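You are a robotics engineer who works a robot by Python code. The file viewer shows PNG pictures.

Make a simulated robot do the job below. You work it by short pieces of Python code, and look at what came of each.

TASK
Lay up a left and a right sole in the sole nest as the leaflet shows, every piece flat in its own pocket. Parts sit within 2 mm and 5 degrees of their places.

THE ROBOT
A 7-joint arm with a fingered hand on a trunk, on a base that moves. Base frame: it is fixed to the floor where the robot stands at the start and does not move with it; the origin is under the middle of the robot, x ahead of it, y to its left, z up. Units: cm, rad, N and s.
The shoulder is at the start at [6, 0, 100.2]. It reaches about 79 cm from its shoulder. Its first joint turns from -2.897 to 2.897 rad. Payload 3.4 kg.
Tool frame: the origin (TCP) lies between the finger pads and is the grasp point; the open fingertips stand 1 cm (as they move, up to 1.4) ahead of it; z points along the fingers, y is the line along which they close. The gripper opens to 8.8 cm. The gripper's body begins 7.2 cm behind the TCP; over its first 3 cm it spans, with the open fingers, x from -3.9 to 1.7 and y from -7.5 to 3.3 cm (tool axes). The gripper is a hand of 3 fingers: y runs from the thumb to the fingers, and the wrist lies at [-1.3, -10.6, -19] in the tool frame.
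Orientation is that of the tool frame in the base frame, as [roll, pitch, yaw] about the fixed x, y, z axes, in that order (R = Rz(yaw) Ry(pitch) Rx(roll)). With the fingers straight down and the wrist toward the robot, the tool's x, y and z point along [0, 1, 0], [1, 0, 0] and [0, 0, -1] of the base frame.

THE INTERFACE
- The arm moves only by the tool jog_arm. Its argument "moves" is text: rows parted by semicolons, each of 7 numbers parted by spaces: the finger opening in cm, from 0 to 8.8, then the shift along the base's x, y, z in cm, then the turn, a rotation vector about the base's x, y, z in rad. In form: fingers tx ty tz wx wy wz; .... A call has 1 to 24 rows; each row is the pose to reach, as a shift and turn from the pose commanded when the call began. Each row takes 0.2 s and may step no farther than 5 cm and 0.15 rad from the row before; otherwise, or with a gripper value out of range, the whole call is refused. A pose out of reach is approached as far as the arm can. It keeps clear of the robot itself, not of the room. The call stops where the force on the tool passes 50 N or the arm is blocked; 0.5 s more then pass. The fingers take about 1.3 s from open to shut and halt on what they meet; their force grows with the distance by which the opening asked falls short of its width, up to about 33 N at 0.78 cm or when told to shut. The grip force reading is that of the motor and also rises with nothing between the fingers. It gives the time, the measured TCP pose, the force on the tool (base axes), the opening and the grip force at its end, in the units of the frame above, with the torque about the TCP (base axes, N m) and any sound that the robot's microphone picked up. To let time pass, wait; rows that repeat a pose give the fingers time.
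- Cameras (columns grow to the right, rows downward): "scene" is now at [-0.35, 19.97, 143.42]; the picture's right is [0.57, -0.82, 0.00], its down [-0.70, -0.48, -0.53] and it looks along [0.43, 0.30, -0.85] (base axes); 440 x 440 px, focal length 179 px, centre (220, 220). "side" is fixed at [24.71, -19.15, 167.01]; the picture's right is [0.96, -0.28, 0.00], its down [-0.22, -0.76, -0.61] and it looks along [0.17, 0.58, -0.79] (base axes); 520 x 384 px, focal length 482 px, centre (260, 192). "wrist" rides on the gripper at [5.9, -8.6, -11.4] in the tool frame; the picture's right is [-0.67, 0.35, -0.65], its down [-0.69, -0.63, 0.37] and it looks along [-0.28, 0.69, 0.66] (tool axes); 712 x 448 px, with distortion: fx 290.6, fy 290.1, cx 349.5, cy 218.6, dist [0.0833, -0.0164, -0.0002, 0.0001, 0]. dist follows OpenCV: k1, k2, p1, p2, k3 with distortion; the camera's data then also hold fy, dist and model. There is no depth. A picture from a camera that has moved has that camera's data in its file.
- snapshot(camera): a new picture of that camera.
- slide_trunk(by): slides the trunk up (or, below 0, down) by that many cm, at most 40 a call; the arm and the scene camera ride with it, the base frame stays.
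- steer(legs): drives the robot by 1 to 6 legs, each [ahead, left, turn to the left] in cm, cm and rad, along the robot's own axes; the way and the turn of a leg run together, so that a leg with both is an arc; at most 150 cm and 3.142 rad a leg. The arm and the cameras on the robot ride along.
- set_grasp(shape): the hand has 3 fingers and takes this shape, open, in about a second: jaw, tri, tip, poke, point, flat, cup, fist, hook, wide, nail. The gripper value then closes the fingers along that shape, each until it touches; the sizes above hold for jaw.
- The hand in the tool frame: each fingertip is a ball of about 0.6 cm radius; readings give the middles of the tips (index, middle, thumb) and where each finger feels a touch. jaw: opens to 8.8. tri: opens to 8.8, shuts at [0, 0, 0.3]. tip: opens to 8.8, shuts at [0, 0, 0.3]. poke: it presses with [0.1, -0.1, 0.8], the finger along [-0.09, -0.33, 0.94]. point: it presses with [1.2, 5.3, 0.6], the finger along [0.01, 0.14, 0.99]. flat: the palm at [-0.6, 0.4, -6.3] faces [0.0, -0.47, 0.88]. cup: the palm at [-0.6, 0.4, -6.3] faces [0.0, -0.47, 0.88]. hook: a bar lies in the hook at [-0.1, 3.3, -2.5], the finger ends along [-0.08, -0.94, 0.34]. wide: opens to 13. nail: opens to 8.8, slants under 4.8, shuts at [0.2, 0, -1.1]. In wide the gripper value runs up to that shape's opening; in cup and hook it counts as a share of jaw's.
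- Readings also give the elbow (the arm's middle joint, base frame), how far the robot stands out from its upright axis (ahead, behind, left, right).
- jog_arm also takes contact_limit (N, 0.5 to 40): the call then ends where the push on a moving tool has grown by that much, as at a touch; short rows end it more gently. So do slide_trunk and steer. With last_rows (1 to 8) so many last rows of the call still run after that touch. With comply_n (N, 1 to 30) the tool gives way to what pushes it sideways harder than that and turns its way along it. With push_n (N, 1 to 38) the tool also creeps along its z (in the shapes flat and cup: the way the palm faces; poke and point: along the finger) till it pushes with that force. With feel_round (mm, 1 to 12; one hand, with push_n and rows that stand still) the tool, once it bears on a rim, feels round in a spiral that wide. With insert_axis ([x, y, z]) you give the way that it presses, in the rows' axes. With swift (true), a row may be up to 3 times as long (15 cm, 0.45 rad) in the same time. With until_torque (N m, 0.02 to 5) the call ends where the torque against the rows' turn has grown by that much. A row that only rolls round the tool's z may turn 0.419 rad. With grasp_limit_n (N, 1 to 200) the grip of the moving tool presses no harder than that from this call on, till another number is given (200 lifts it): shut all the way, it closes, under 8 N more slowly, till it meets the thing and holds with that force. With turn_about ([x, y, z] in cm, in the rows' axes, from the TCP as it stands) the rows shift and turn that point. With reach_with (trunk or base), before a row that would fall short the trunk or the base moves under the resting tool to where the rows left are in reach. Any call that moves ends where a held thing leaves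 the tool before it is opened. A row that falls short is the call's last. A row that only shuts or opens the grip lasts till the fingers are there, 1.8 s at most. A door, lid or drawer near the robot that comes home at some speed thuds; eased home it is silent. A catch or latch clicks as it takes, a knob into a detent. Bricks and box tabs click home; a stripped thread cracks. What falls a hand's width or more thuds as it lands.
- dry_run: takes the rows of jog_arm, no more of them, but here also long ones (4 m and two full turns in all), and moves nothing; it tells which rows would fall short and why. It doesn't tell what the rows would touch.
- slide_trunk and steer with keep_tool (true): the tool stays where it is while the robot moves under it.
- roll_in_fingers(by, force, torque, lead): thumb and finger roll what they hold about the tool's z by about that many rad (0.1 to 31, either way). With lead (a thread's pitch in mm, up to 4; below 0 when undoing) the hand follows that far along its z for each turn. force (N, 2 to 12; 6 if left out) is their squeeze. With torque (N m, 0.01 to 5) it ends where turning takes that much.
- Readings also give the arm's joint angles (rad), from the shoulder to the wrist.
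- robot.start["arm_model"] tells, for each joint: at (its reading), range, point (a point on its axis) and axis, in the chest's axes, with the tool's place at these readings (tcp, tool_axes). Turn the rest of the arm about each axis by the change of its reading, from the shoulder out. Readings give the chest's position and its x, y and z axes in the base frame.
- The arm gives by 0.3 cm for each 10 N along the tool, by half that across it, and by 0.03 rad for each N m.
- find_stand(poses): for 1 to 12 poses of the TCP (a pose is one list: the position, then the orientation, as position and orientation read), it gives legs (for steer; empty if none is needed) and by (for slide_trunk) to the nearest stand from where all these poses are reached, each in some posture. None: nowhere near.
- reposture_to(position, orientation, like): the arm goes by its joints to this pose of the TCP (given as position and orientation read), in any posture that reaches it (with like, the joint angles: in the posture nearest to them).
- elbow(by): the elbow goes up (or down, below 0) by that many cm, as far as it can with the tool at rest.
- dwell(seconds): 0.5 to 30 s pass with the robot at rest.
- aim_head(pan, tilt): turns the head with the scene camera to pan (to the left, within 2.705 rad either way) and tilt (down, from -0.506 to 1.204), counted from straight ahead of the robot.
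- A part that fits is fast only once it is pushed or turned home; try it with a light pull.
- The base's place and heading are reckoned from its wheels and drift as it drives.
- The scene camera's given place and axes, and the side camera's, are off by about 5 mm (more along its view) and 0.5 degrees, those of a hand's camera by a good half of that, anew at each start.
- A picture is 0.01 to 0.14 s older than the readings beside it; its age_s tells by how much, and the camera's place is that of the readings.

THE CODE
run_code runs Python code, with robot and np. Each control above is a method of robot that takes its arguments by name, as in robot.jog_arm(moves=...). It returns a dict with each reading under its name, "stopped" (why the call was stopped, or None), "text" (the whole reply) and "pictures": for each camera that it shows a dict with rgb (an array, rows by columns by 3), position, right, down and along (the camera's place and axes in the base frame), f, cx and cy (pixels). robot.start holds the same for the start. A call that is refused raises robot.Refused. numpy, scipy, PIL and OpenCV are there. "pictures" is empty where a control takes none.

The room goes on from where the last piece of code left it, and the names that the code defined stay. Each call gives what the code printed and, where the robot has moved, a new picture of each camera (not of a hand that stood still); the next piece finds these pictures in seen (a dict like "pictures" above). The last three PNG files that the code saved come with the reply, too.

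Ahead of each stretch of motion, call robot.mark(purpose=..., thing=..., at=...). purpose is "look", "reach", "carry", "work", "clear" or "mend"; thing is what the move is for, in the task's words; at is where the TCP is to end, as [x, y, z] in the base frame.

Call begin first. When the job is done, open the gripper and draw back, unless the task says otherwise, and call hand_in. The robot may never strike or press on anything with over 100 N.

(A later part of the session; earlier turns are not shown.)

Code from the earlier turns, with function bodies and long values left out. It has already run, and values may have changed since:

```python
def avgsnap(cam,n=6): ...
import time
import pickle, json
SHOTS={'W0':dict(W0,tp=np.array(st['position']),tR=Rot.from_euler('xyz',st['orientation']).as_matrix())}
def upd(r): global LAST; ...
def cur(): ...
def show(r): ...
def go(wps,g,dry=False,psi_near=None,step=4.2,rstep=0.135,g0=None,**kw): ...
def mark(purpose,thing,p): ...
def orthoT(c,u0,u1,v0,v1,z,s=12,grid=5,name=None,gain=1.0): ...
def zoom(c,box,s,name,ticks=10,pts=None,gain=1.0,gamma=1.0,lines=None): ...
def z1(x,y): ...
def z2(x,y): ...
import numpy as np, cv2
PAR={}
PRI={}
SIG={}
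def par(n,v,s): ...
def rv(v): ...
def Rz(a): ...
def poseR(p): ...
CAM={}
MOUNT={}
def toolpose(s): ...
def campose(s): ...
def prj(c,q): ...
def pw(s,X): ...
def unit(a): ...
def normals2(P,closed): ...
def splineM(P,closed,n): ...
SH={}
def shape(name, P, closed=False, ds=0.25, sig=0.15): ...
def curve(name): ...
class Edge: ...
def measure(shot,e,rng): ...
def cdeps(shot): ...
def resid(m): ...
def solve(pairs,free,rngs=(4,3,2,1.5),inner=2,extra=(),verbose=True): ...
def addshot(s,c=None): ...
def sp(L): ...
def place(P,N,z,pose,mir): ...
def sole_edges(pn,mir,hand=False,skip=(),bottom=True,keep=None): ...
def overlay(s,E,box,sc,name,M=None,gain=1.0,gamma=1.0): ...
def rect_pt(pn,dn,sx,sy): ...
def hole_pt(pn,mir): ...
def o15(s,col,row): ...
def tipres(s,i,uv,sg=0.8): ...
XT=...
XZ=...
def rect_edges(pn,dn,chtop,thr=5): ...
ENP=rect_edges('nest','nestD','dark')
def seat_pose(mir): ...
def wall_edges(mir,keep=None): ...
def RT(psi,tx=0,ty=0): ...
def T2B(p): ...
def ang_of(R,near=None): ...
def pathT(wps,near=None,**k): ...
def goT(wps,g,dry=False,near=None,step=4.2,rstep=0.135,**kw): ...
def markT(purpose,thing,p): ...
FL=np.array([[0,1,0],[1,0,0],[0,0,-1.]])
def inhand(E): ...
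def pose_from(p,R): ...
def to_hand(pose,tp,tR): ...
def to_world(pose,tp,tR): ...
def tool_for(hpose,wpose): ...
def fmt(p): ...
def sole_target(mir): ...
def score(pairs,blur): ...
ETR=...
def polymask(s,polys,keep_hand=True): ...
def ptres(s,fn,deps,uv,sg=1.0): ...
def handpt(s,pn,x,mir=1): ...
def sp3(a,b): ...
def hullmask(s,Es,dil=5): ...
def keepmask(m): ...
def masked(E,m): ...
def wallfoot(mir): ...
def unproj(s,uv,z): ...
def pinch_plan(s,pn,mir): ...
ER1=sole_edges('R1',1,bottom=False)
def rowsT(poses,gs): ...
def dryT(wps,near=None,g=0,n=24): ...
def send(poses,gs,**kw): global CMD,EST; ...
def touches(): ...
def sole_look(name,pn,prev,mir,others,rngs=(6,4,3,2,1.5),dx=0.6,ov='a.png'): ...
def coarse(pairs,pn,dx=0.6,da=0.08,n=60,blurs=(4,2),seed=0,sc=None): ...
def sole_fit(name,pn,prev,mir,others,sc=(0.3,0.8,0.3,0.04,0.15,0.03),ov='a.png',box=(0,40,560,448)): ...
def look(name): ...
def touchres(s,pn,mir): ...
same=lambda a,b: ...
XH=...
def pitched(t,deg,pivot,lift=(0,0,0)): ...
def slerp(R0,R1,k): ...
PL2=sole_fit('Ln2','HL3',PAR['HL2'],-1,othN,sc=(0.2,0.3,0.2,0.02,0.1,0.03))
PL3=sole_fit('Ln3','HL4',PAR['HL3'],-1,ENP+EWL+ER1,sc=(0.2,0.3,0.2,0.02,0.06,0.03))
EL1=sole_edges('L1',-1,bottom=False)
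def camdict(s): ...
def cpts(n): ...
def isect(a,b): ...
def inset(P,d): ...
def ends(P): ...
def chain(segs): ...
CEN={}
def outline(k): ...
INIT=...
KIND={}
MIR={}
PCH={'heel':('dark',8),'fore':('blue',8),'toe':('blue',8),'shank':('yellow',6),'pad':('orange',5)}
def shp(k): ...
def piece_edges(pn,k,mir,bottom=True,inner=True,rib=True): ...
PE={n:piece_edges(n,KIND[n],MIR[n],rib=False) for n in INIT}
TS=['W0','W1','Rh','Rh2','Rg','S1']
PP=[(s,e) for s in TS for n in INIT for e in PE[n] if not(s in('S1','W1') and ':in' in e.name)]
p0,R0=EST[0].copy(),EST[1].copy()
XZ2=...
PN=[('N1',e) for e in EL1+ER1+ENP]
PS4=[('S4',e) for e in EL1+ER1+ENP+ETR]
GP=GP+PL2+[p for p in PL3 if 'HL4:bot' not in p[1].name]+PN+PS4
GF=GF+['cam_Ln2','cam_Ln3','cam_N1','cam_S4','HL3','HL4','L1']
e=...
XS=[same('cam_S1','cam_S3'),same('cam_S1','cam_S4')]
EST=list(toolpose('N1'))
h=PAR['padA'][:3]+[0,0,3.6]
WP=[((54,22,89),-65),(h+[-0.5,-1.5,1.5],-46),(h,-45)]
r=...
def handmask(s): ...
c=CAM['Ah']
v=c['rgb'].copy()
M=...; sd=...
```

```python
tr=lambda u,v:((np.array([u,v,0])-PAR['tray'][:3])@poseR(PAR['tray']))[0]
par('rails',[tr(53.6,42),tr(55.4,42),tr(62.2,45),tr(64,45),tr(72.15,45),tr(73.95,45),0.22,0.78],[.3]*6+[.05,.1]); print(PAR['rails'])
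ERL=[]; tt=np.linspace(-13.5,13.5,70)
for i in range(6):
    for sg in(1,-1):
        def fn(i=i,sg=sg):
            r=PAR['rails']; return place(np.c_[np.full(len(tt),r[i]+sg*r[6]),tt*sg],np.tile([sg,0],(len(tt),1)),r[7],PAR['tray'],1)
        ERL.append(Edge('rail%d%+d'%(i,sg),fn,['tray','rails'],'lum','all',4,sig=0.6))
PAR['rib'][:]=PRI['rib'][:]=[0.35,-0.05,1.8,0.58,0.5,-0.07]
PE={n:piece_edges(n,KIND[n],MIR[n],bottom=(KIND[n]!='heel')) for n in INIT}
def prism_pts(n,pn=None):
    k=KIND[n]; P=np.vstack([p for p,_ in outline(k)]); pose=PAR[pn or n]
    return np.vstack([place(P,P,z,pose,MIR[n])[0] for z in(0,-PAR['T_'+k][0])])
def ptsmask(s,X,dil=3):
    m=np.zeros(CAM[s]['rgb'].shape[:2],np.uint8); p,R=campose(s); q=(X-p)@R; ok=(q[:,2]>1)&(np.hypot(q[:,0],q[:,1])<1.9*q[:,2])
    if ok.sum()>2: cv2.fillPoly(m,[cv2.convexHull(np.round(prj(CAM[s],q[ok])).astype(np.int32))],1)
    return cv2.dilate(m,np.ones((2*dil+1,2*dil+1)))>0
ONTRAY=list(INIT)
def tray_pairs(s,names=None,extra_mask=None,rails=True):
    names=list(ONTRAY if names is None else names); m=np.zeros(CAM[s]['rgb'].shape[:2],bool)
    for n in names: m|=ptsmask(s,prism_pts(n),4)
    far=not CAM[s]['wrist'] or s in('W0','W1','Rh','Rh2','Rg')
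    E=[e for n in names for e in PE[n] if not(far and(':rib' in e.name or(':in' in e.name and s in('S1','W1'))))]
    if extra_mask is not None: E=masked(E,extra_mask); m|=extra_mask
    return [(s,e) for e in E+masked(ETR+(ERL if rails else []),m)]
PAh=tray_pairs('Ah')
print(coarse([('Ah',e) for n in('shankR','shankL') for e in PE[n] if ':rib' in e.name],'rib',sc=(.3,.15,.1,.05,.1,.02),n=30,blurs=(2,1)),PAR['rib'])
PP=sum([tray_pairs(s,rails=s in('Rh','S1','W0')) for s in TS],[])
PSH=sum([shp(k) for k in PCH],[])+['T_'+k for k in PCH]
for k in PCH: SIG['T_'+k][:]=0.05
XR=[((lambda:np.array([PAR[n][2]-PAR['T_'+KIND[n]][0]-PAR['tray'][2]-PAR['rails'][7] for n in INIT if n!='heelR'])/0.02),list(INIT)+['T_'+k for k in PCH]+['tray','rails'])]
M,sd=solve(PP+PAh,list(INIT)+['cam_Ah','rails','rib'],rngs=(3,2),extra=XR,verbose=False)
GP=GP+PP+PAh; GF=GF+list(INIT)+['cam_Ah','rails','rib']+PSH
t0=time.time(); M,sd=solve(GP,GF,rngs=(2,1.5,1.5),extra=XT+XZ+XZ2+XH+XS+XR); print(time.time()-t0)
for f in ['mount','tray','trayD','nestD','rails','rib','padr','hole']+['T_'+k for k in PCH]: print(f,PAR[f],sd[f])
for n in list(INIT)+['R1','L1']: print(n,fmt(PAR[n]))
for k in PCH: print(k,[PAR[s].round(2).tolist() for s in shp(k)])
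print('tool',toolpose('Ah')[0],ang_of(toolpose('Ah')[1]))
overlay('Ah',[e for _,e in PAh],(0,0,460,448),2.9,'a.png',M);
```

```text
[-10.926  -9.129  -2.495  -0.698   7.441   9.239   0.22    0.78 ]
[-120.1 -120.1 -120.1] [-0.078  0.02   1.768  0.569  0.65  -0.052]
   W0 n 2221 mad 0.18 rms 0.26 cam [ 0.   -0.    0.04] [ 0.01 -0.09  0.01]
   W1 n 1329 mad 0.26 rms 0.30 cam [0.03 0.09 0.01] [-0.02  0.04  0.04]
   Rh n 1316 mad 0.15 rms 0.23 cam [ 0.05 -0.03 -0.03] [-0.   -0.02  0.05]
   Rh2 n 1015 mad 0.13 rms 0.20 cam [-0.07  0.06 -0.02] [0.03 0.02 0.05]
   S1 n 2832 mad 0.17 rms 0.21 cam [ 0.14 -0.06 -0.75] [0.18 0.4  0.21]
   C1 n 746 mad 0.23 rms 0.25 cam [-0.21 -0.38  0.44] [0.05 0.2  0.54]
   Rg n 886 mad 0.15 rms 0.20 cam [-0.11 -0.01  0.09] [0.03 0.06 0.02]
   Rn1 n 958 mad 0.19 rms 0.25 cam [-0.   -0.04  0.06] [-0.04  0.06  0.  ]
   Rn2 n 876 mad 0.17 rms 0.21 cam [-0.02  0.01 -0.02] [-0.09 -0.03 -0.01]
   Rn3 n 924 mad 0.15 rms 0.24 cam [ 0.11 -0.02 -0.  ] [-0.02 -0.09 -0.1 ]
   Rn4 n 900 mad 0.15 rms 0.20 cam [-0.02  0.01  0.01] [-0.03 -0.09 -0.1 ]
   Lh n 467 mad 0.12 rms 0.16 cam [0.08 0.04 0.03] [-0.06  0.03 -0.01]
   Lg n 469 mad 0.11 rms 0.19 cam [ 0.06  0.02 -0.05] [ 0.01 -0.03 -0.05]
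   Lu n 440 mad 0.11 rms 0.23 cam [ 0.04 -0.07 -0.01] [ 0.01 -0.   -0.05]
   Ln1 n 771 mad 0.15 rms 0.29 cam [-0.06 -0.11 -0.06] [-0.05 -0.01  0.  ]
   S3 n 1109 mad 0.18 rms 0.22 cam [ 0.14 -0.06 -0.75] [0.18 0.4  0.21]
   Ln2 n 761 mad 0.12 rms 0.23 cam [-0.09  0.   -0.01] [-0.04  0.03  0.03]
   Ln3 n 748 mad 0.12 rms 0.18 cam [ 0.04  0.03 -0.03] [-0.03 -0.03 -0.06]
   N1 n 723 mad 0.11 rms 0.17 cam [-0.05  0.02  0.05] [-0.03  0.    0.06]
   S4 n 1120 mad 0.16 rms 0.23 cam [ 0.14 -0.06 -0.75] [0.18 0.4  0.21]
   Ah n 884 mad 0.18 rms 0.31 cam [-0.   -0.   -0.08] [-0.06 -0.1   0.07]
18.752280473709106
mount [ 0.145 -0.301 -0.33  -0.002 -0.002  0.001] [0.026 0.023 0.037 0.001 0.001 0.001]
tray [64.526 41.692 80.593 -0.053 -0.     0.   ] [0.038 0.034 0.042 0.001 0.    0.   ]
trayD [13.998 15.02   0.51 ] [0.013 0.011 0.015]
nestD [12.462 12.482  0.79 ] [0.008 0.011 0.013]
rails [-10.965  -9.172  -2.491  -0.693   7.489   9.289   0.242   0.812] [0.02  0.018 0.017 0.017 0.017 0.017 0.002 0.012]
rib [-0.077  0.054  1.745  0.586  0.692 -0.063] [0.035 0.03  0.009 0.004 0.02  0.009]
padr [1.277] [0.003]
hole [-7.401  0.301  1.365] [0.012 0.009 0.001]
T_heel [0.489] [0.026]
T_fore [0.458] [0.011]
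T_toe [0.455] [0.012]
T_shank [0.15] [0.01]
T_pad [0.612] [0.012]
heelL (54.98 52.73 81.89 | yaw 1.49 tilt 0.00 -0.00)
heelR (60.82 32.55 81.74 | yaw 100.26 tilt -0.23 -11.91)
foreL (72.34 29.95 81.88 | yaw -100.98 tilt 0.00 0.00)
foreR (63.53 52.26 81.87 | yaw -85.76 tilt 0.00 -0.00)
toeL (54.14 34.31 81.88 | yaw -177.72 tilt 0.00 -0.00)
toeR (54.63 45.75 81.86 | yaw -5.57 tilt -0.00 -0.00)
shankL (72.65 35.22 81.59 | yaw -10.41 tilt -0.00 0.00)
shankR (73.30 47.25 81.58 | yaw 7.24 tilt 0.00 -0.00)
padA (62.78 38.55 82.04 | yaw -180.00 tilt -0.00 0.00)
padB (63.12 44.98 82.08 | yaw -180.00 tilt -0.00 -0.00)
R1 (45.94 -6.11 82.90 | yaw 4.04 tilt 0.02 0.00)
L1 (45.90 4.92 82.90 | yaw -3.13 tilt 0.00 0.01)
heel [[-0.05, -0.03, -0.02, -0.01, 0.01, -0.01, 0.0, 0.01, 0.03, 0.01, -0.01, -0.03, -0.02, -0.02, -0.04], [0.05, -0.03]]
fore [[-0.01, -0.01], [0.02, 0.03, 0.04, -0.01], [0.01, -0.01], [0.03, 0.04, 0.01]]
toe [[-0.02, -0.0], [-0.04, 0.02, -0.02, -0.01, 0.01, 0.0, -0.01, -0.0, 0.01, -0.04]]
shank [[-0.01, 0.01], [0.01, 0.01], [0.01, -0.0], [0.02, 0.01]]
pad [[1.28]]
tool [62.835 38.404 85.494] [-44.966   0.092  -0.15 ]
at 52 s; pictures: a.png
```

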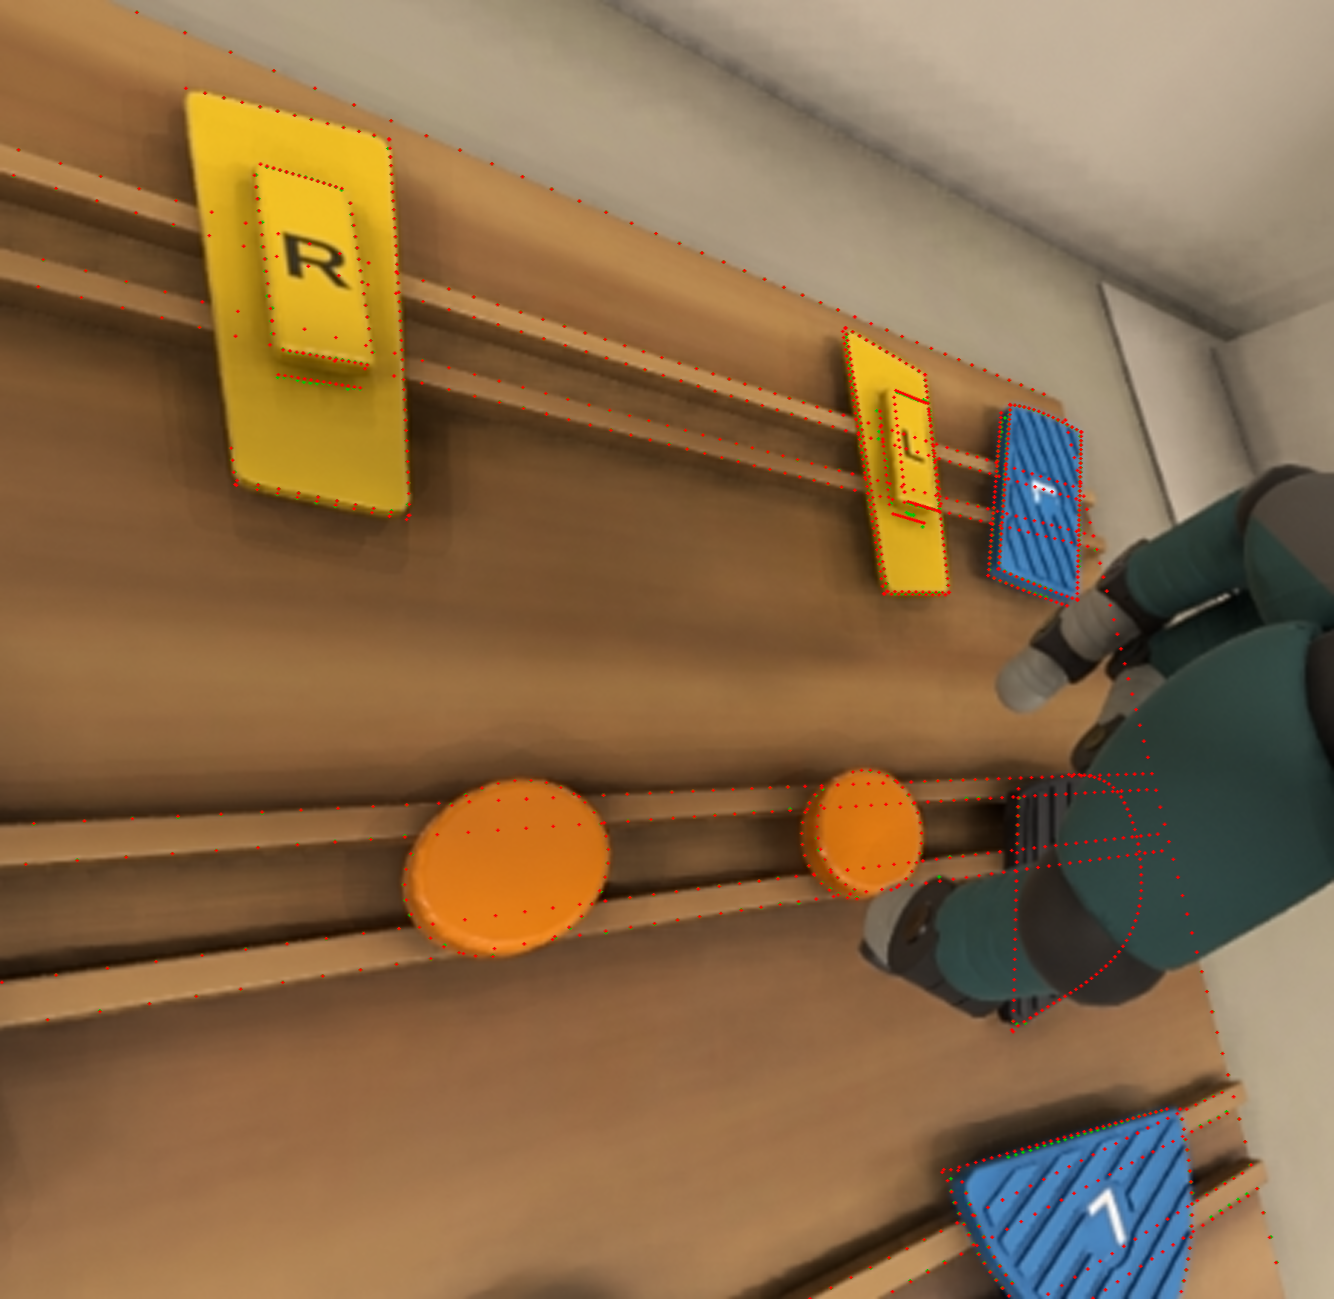

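```python
def save():
    pickle.dump(dict(PAR=PAR,PRI=PRI,SIG=SIG,SH=SH,CEN=CEN,MOUNT=MOUNT),open('state.pkl','wb'))
save()
EST=list(toolpose('Ah')); R=RT(-45); g=np.r_[PAR['padA'][:2],82.38]+R@np.array([0.015,0.045,0]); p0=EST[0]
markT('reach','orange heel pad',g)
r=send([(g+[0,0,2.0],R),(g+[0,0,0.8],R),(g+[0,0,0.15],R),(g,R),(g,R),(g,R),(g,R)],[3.7]*4+[0]*3,grasp_limit_n=5); show(r)
look('Ag')
zoom(CAM['Ag'],(270,200,410,340),8,'a.png');
```

```text
t 55.0 uvz [62.77 38.74 82.48] psi -45.0 zax [0.006 0.004] F [1.0, 0.2, 1.0] gap 2.17 gf 5.4 stop None
   q [-0.075, 0.66, 0.478, 1.696, -1.175, 0.995, 2.002] chest [-0.65, 27.65, 100.09] tips [[-0.01, 1.59, 0.31], [-0.72, -0.23, -4.76], [-0.04, -1.76, 0.12]]
    mean force: [0.09, 0.33, 0.94]
    touch: [[-0.15, 1.26, 0.56], -, [-0.01, -1.41, 0.42]]
    joints allow a turn about the tool's z of: [1.396, -3.316]
at 55 s; pictures: scene, wrist, side, a.png
```

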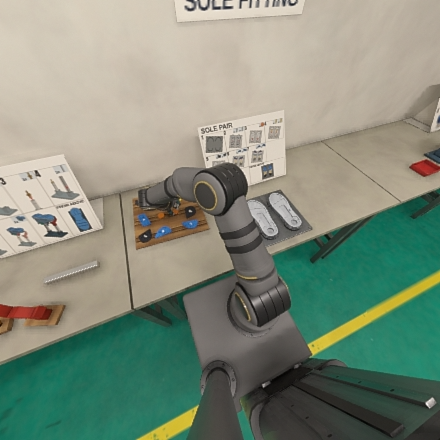

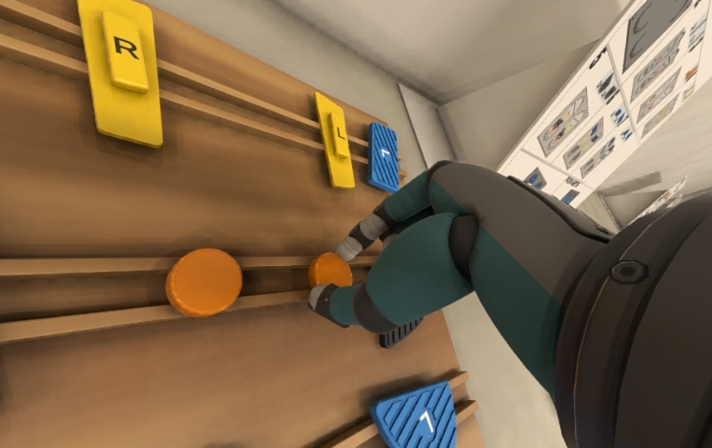

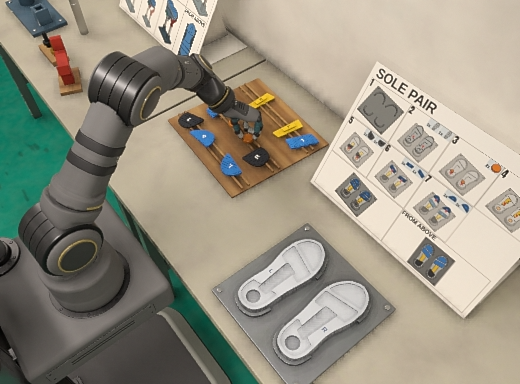

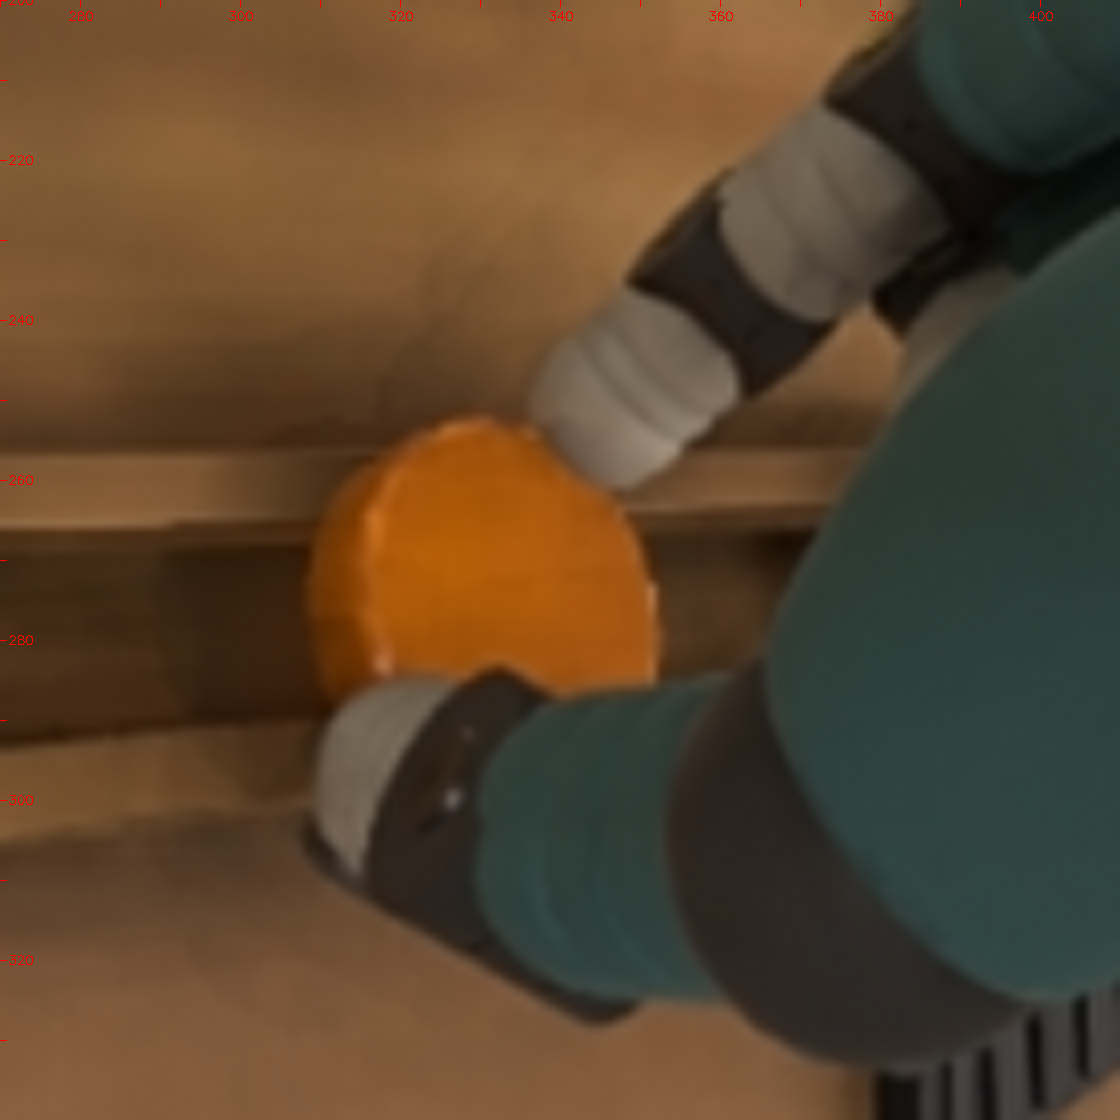

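```python
def grasp_fit(s,n,ov='a.png',box=(250,170,440,370),sig=(.3,.3,.03,.2,.03,.03)):
    # piece n is pinched but still rests on its rails
    others=[k for k in ONTRAY if k!=n]; hm=ptsmask(s,prism_pts(n),8)
    P_=tray_pairs(s,others,extra_mask=hm)
    solve(P_,['cam_'+s],rngs=(4,3,2,1.5))
    pn=n+'_g'; par(pn,PAR[n],sig)
    if KIND[n]=='pad': SIG[pn][3]=1e-4
    E=piece_edges(pn,KIND[n],MIR[n],bottom=(KIND[n]!='heel')); Pe=[(s,e) for e in E]
    print(coarse(Pe,pn,sc=(.25,.25,0,0.05*(KIND[n]!='pad'),0,0),n=25,blurs=(2.5,1.2)))
    M,sd=solve(Pe,[pn],rngs=(3,2,1.5))
    tp,tR=toolpose(s); h=to_hand(PAR[pn],tp,tR)
    print('piece',fmt(PAR[pn]),sd[pn],'was',fmt(PAR[n])); print('tool',tp,ang_of(tR),'est',EST[0],ang_of(EST[1])); print('in hand',fmt(h))
    T=SHOTS[s]['touch']; T=T[np.isfinite(T).all(1)]; f=lambda X:((X@FL-h[:3])@poseR(h)).round(2).tolist()
    print('touch in piece',f(T),'balls',f(SHOTS[s]['tips'][[0,2]]))
    overlay(s,E,box,6,ov,M,gamma=0.7); return h
hA=grasp_fit('Ag','padA')
ZT={'pad':-0.3,'shank':-0.3,'heel':0.19,'fore':0.18,'toe':0.18}   # top of the piece against the top of the midsole
def target(k,mir):
    S=PAR['R1' if mir==1 else 'L1']; c=PAR['hole'][:2] if k=='pad' else CEN[k]
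    return np.r_[S[:3]+poseR(S)@np.array([c[0],c[1]*mir,ZT[k]]),S[3],0,0]
print(fmt(target('pad',-1)),fmt(target('pad',1)))
```

```text
Ag n 814 mad 0.26 rms 0.44 cam [-0.02  0.01 -0.05] [ 0.09 -0.14  0.12]
[-19. -19. -19.]
   Ag n 22 mad 0.11 rms 0.23 cam [-0.02  0.01 -0.05] [ 0.09 -0.14  0.12]
piece (62.67 38.61 82.03 | yaw -180.00 tilt -0.24 -0.00) [0.015 0.026 0.029 0.    0.01  0.021] was (62.78 38.55 82.04 | yaw -180.00 tilt -0.00 0.00)
tool [62.786 38.672 82.482] [-44.92   -0.176   0.551] est [62.825 38.532 82.38 ] [-45.   0.   0.]
in hand (-0.04 -0.13 -0.45 | yaw -135.08 tilt -0.72 0.01)
touch in piece [[-0.91, 0.93, -0.11], [0.89, -1.05, 0.03]] balls [[-1.24, 1.07, 0.14], [1.16, -1.28, 0.33]]
(38.49 5.02 82.60 | yaw -3.13 tilt 0.00 0.00) (38.54 -6.33 82.60 | yaw 4.04 tilt 0.00 0.00)
at 55 s; pictures: a.png
```

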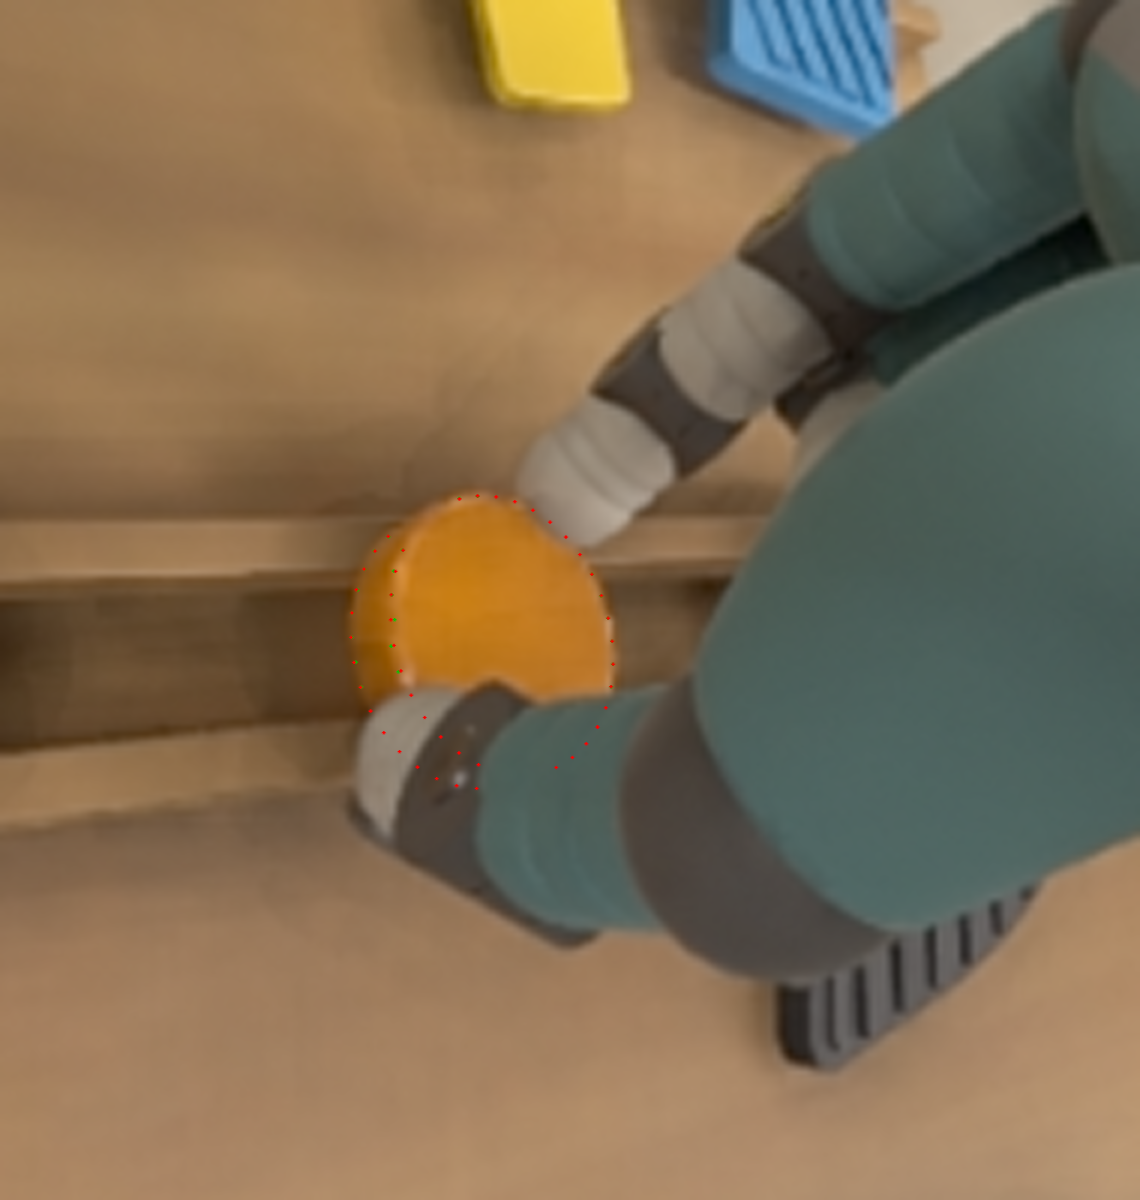

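```python
def hand_fit(s,n,h0,others,sig=(.15,.15,.03,.1,.1,.1),ov='a.png',box=(250,170,440,370),sc=(.2,.2,0,.05,.08,.08),quiet=False):
    pn=n+'_'+s; k=KIND[n]; par(pn,h0,sig); sc=np.array(sc,float)
    if k=='pad': SIG[pn][3]=1e-4; sc[3]=0
    E=inhand(piece_edges(pn,k,MIR[n],bottom=(k!='heel' or any(e.name.startswith(('R1','L1')) for e in others)))); Pe=[(s,e) for e in E]
    if sc.any(): coarse(Pe,pn,sc=sc,n=30,blurs=(2.5,1.2))
    M,sd=solve(Pe,[pn],rngs=(3,2,1.5),verbose=not quiet)
    tp,tR=toolpose(s); X=prism_pts(n,pn)@FL@tR.T+tp; M2=[]
    if others:
        PAR['cam_'+s][:]=0; M2,sd2=solve([(s,e) for e in masked(others,ptsmask(s,X,5))],['cam_'+s],rngs=(5,3,2,1.5),verbose=not quiet)
    tp,tR=toolpose(s); w=to_world(PAR[pn],tp,tR); t=target(k,MIR[n])
    print('in hand',fmt(PAR[pn]),'sd',sd[pn][:3],np.degrees(sd[pn][3:]).round(1),'was',fmt(h0)); print('world',fmt(w),'target',fmt(t)); print('tool',tp,ang_of(tR),'est',EST[0],ang_of(EST[1]))
    T=SHOTS[s]['touch']; T=T[np.isfinite(T).all(1)]; h=PAR[pn]; f=lambda X:((X@FL-h[:3])@poseR(h)).round(2).tolist()
    print('touch in piece',f(T),'balls',f(SHOTS[s]['tips'][[0,2]]))
    if ov: overlay(s,E+list(others),box,1140//(box[2]-box[0]),ov,M+M2,gamma=0.75)
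    return PAR[pn].copy()
MIR['padA']=-1
EST=list(toolpose('Ag')); p0,R0=EST[0].copy(),EST[1].copy()
markT('carry','orange heel pad',target('pad',-1)[:3]+[0,0,0.9])
r=send([(p0+[0,0,z],R0) for z in(0.4,1.0,1.5)],0); show(r)
look('Au'); hA1=hand_fit('Au','padA',hA,[])
```

```text
t 56.2 uvz [62.84 38.74 83.8 ] psi -45.0 zax [0.006 0.004] F [-0.2, -0.7, -0.4] gap 1.66 gf 3.0 stop None
   q [-0.066, 0.628, 0.489, 1.693, -1.145, 1.011, 1.967] chest [-0.65, 27.65, 100.09] tips [[0.0, 1.3, 0.22], [-0.71, -0.35, -4.62], [-0.02, -1.53, 0.14]]
    touch: [[0.02, 0.87, 0.4], -, [-0.16, -1.58, 0.88]]
    joints allow a turn about the tool's z of: [1.396, -3.316]
   Au n 21 mad 0.12 rms 0.13 cam [0. 0. 0.] [0. 0. 0.]
in hand (-0.48 -0.10 -0.46 | yaw -135.08 tilt -5.90 -6.82) sd [0.023 0.014 0.029] [0.  1.6 1.6] was (-0.04 -0.13 -0.45 | yaw -135.08 tilt -0.72 0.01)
world (62.39 38.86 83.41 | yaw 179.83 tilt -8.79 -1.00) target (38.49 5.02 82.60 | yaw -3.13 tilt 0.00 0.00)
tool [62.802 38.595 83.875] [-45.063  -0.114   0.4  ] est [62.786 38.672 83.982] [-44.92   -0.176   0.551]
touch in piece [[-1.04, 0.86, -0.09], [0.82, -0.79, -0.29]] balls [[-1.33, 1.2, 0.04], [0.68, -0.74, 0.45]]
at 56 s; pictures: scene, wrist, side, a.png
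```

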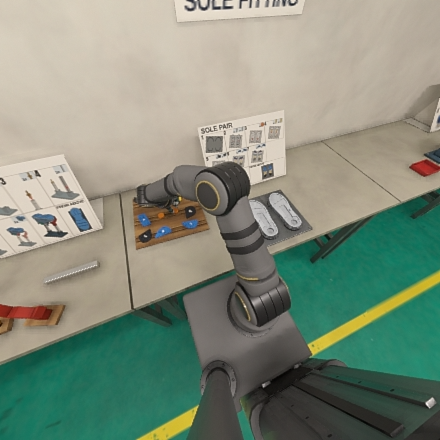

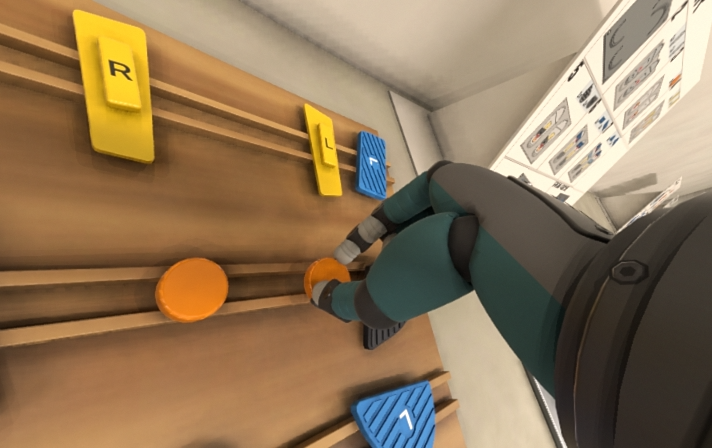

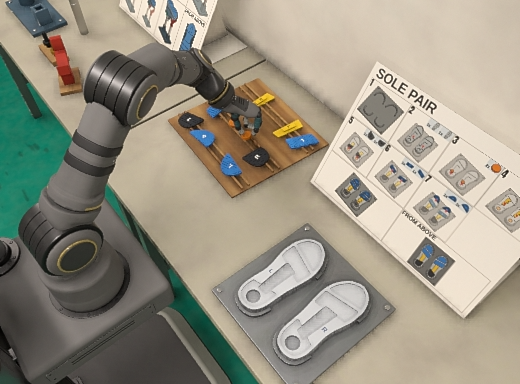

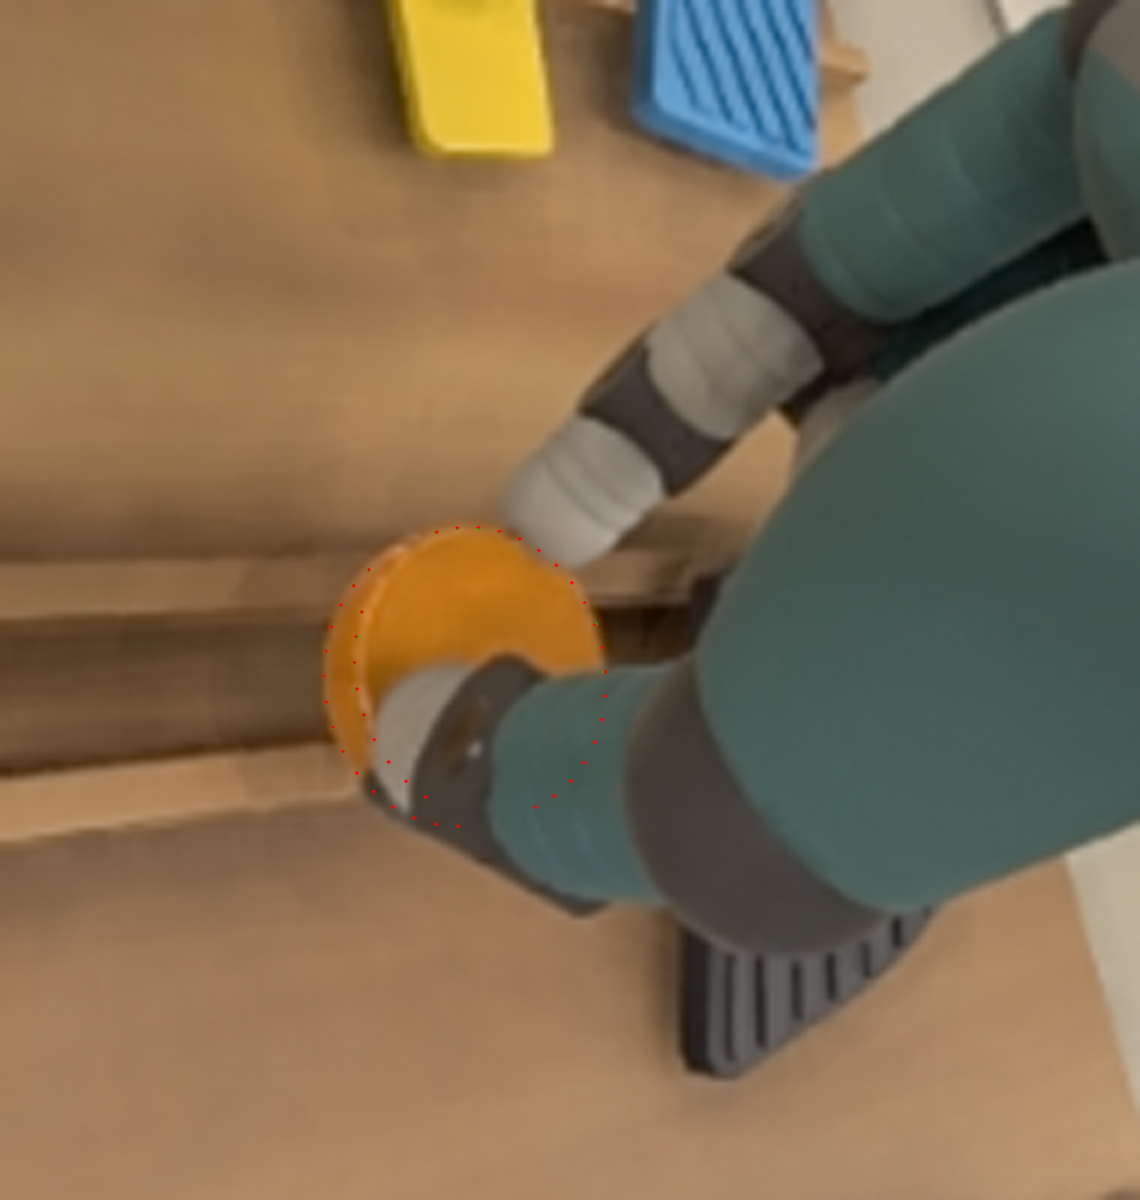

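```python
r=upd(robot.dwell(seconds=1.0)); show(r)
look('Au2')
d=np.abs(CAM['Au2']['rgb']-CAM['Au']['rgb'])[230:330,290:380]; print(d.max(),d.mean())
h0=hA.copy(); h0[:3]=[-0.36,-0.1,-0.55]
hA2=hand_fit('Au2','padA',h0,[],sig=(.15,.15,.1,.1,.2,.2))
SHOTS['S5']=avgsnap('side',8); zoom(SHOTS['S5'],(215,95,285,165),14,'b.png');
```

```text
t 57.2 uvz [62.85 38.75 83.8 ] psi -45.0 zax [0.006 0.004] F [-0.3, -0.5, -0.1] gap 1.65 gf 2.9 stop None
   q [-0.066, 0.628, 0.489, 1.693, -1.145, 1.011, 1.967] chest [-0.65, 27.65, 100.09] tips [[0.0, 1.3, 0.22], [-0.64, -0.28, -4.48], [-0.02, -1.53, 0.14]]
    mean force: [-0.04, -0.17, 0.34]
    touch: [[-0.1, 0.88, 0.4], -, [-0.27, -1.55, 0.87]]
31.599998 2.224111
   Au2 n 21 mad 0.12 rms 0.13 cam [0. 0. 0.] [0. 0. 0.]
in hand (-0.42 -0.13 -0.54 | yaw -135.08 tilt -5.57 -7.59) sd [0.05  0.03  0.072] [0.  1.7 1.9] was (-0.36 -0.10 -0.55 | yaw -135.08 tilt -0.72 0.01)
world (62.43 38.81 83.33 | yaw 179.83 tilt -9.11 -1.79) target (38.49 5.02 82.60 | yaw -3.13 tilt 0.00 0.00)
tool [62.813 38.603 83.875] [-45.057  -0.12    0.407] est [62.786 38.672 83.982] [-44.92   -0.176   0.551]
touch in piece [[-0.94, 0.91, -0.03], [0.91, -0.74, -0.19]] balls [[-1.31, 1.16, 0.1], [0.7, -0.78, 0.55]]
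at 57 s; pictures: scene, wrist, side, a.png, b.png
```

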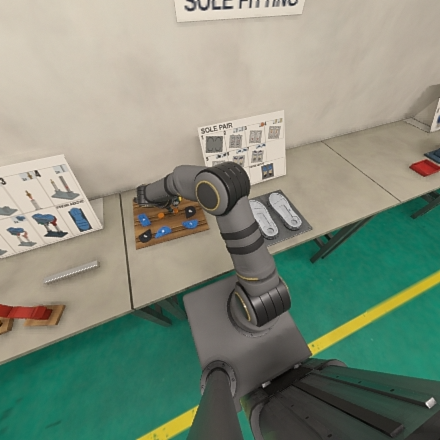

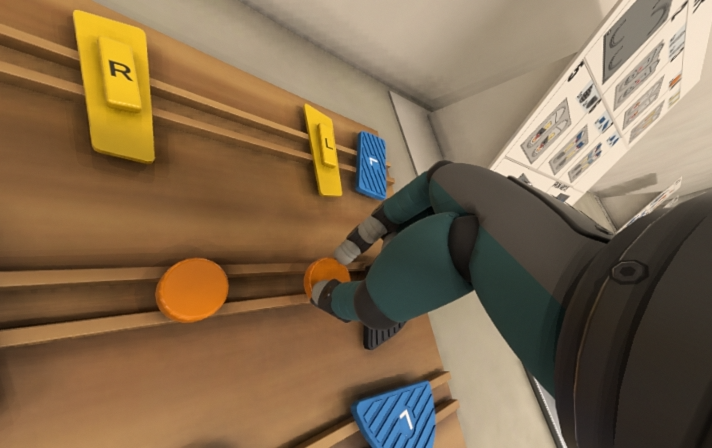

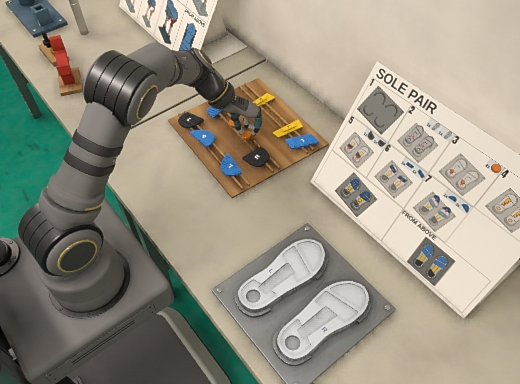

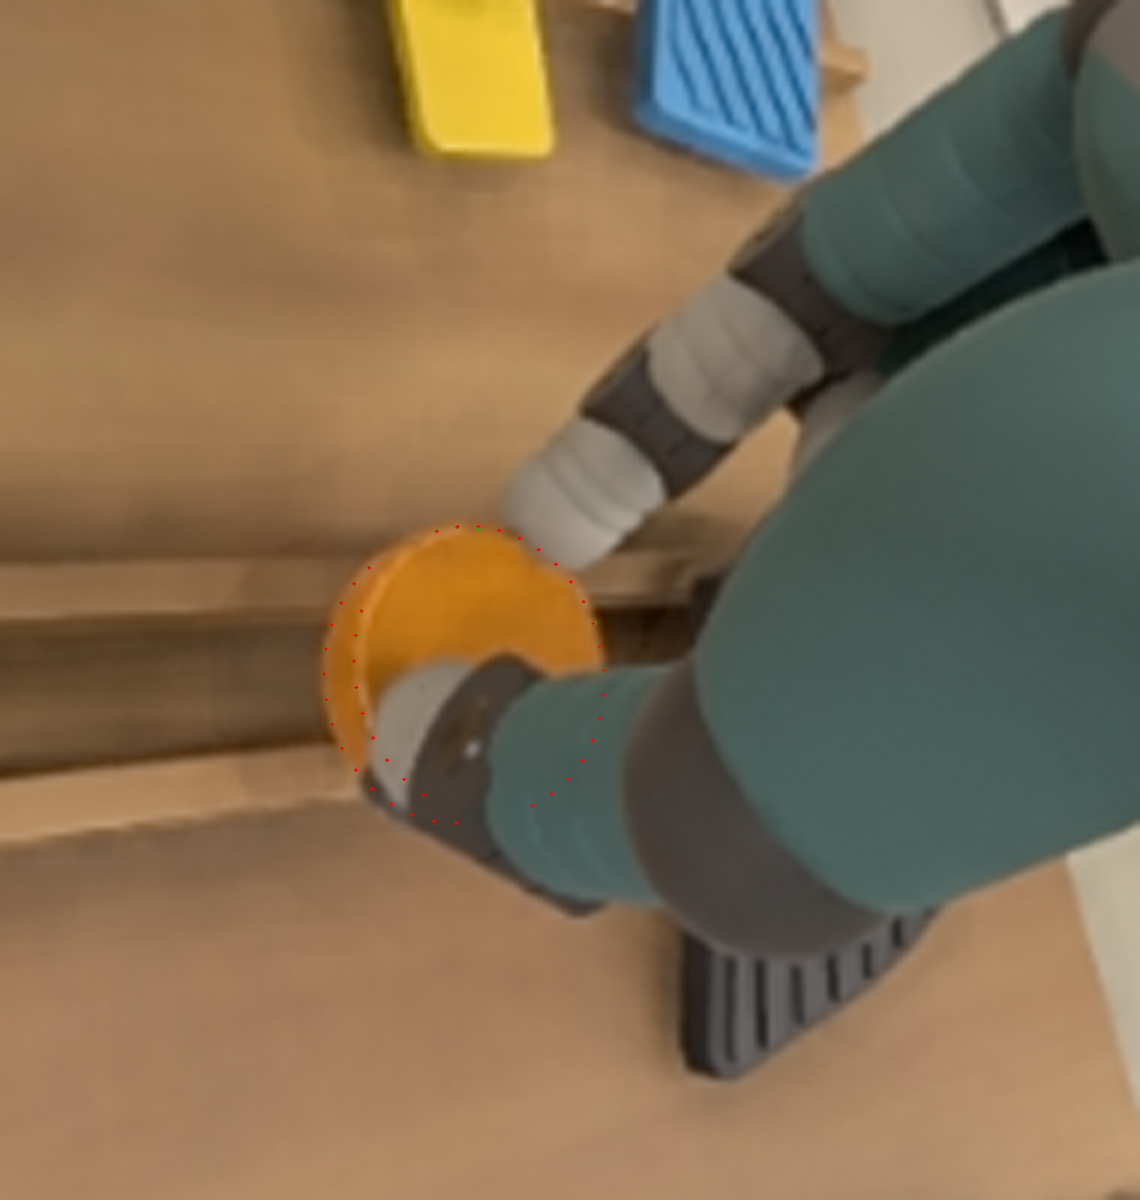

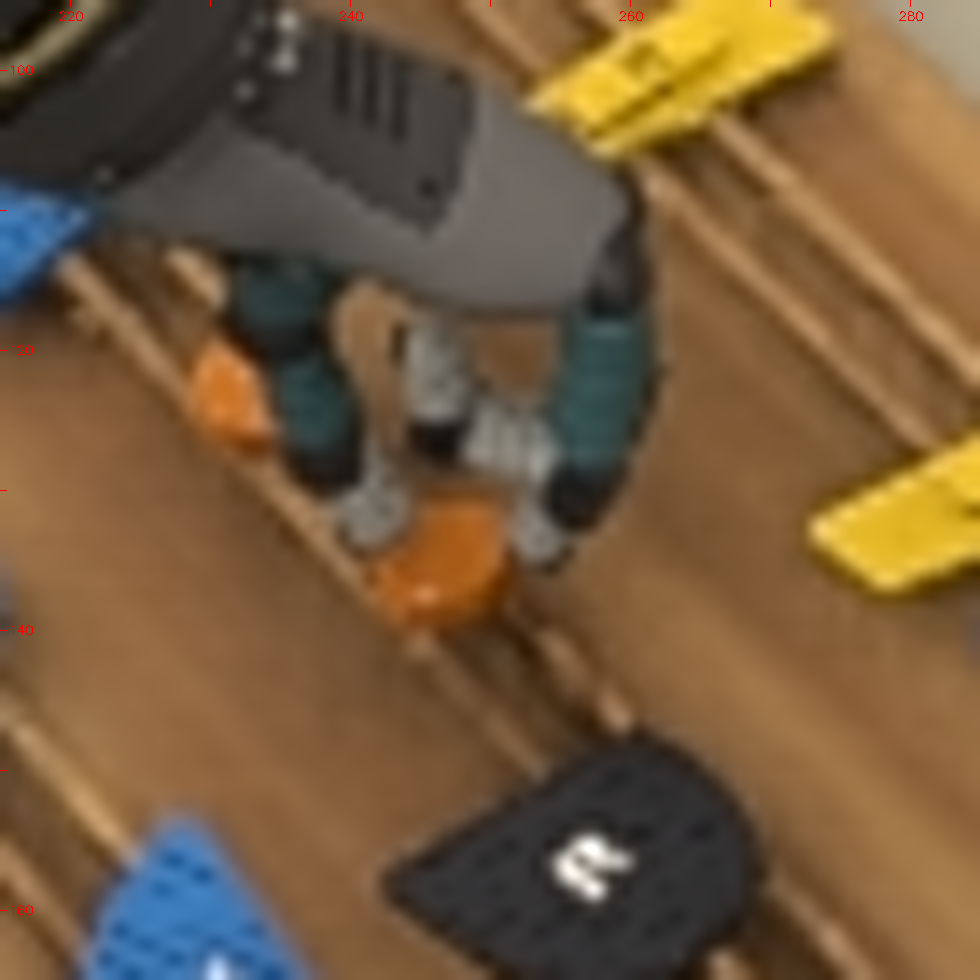

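```python
MIR['padA']=1
def place_pose(h,k,mir,dz,psi=None,level=(1,1)):
    t=target(k,mir); t[2]+=dz
    if psi is not None: t[3]=np.radians(psi)+h[3]
    hh=h.copy(); hh[4]*=level[0]; hh[5]*=level[1]
    return tool_for(hh,t)
tp,tR=place_pose(hA2,'pad',1,0.7+0.3+0.6,psi=-88,level=(1,0.5)); a=ang_of(tR); print(tp,a)
WP=[((60.5,35,85.6),-50),((50,15,86.2),-70),(tp+[1,2,1.0],a[0]+1,a[1]*.8,a[2]*.8),(tp,*a)]
if dryT(WP+[(tp-[0,0,1.5],*a)]):
    markT('carry','orange heel pad',tp-[0,0,1.2])
    r=goT(WP,0,step=3.0)
    look('Ap'); NEST=ER1+EL1+ENP
    hA3=hand_fit('Ap','padA',hA2,NEST,sig=(.15,.15,.06,.1,.1,.1),box=(230,170,440,380))
    SHOTS['S6']=avgsnap('side',8); zoom(SHOTS['S6'],(255,300,335,380),12,'b.png');
```

```text
[38.629 -6.788 84.72 ] [-88.      3.797   5.566]
14 14 every row is in reach
t 62.3 uvz [38.41 -6.78 84.6 ] psi -87.9 zax [0.087 0.072] F [0.8, 0.4, 1.1] gap 1.46 gf 2.8 stop None
   q [0.785, 0.162, -0.112, 2.267, -0.937, 0.326, 1.531] chest [-0.57, 27.5, 100.26] tips [[0.0, 1.3, 0.22], [-0.64, -0.28, -4.48], [-0.01, -1.4, 0.35]]
    touch: [[-0.1, 0.87, 0.43], -, [-0.31, -1.6, 0.87]]
    joints allow a turn about the tool's z of: [2.967, -0.175]
   Ap n 19 mad 0.09 rms 0.12 cam [0. 0. 0.] [0. 0. 0.]
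   Ap n 449 mad 0.26 rms 0.29 cam [-0.11 -0.06 -0.06] [-0.31 -0.15  0.03]
in hand (-0.39 -0.12 -0.54 | yaw -135.08 tilt -7.93 -8.86) sd [0.036 0.022 0.052] [0.  1.8 2. ] was (-0.42 -0.13 -0.54 | yaw -135.08 tilt -5.57 -7.59)
world (38.30 -6.45 84.05 | yaw 136.77 tilt -5.19 2.60) target (38.54 -6.33 82.60 | yaw 4.04 tilt 0.00 0.00)
tool [38.389 -6.878 84.568] [-88.016   3.752   5.162] est [38.629 -6.788 84.72 ] [-88.      3.797   5.566]
touch in piece [[-0.91, 0.88, -0.09], [0.99, -0.77, -0.17]] balls [[-1.29, 1.15, 0.07], [0.63, -0.73, 0.35]]
at 62 s; pictures: scene, wrist, side, a.png, b.png
```

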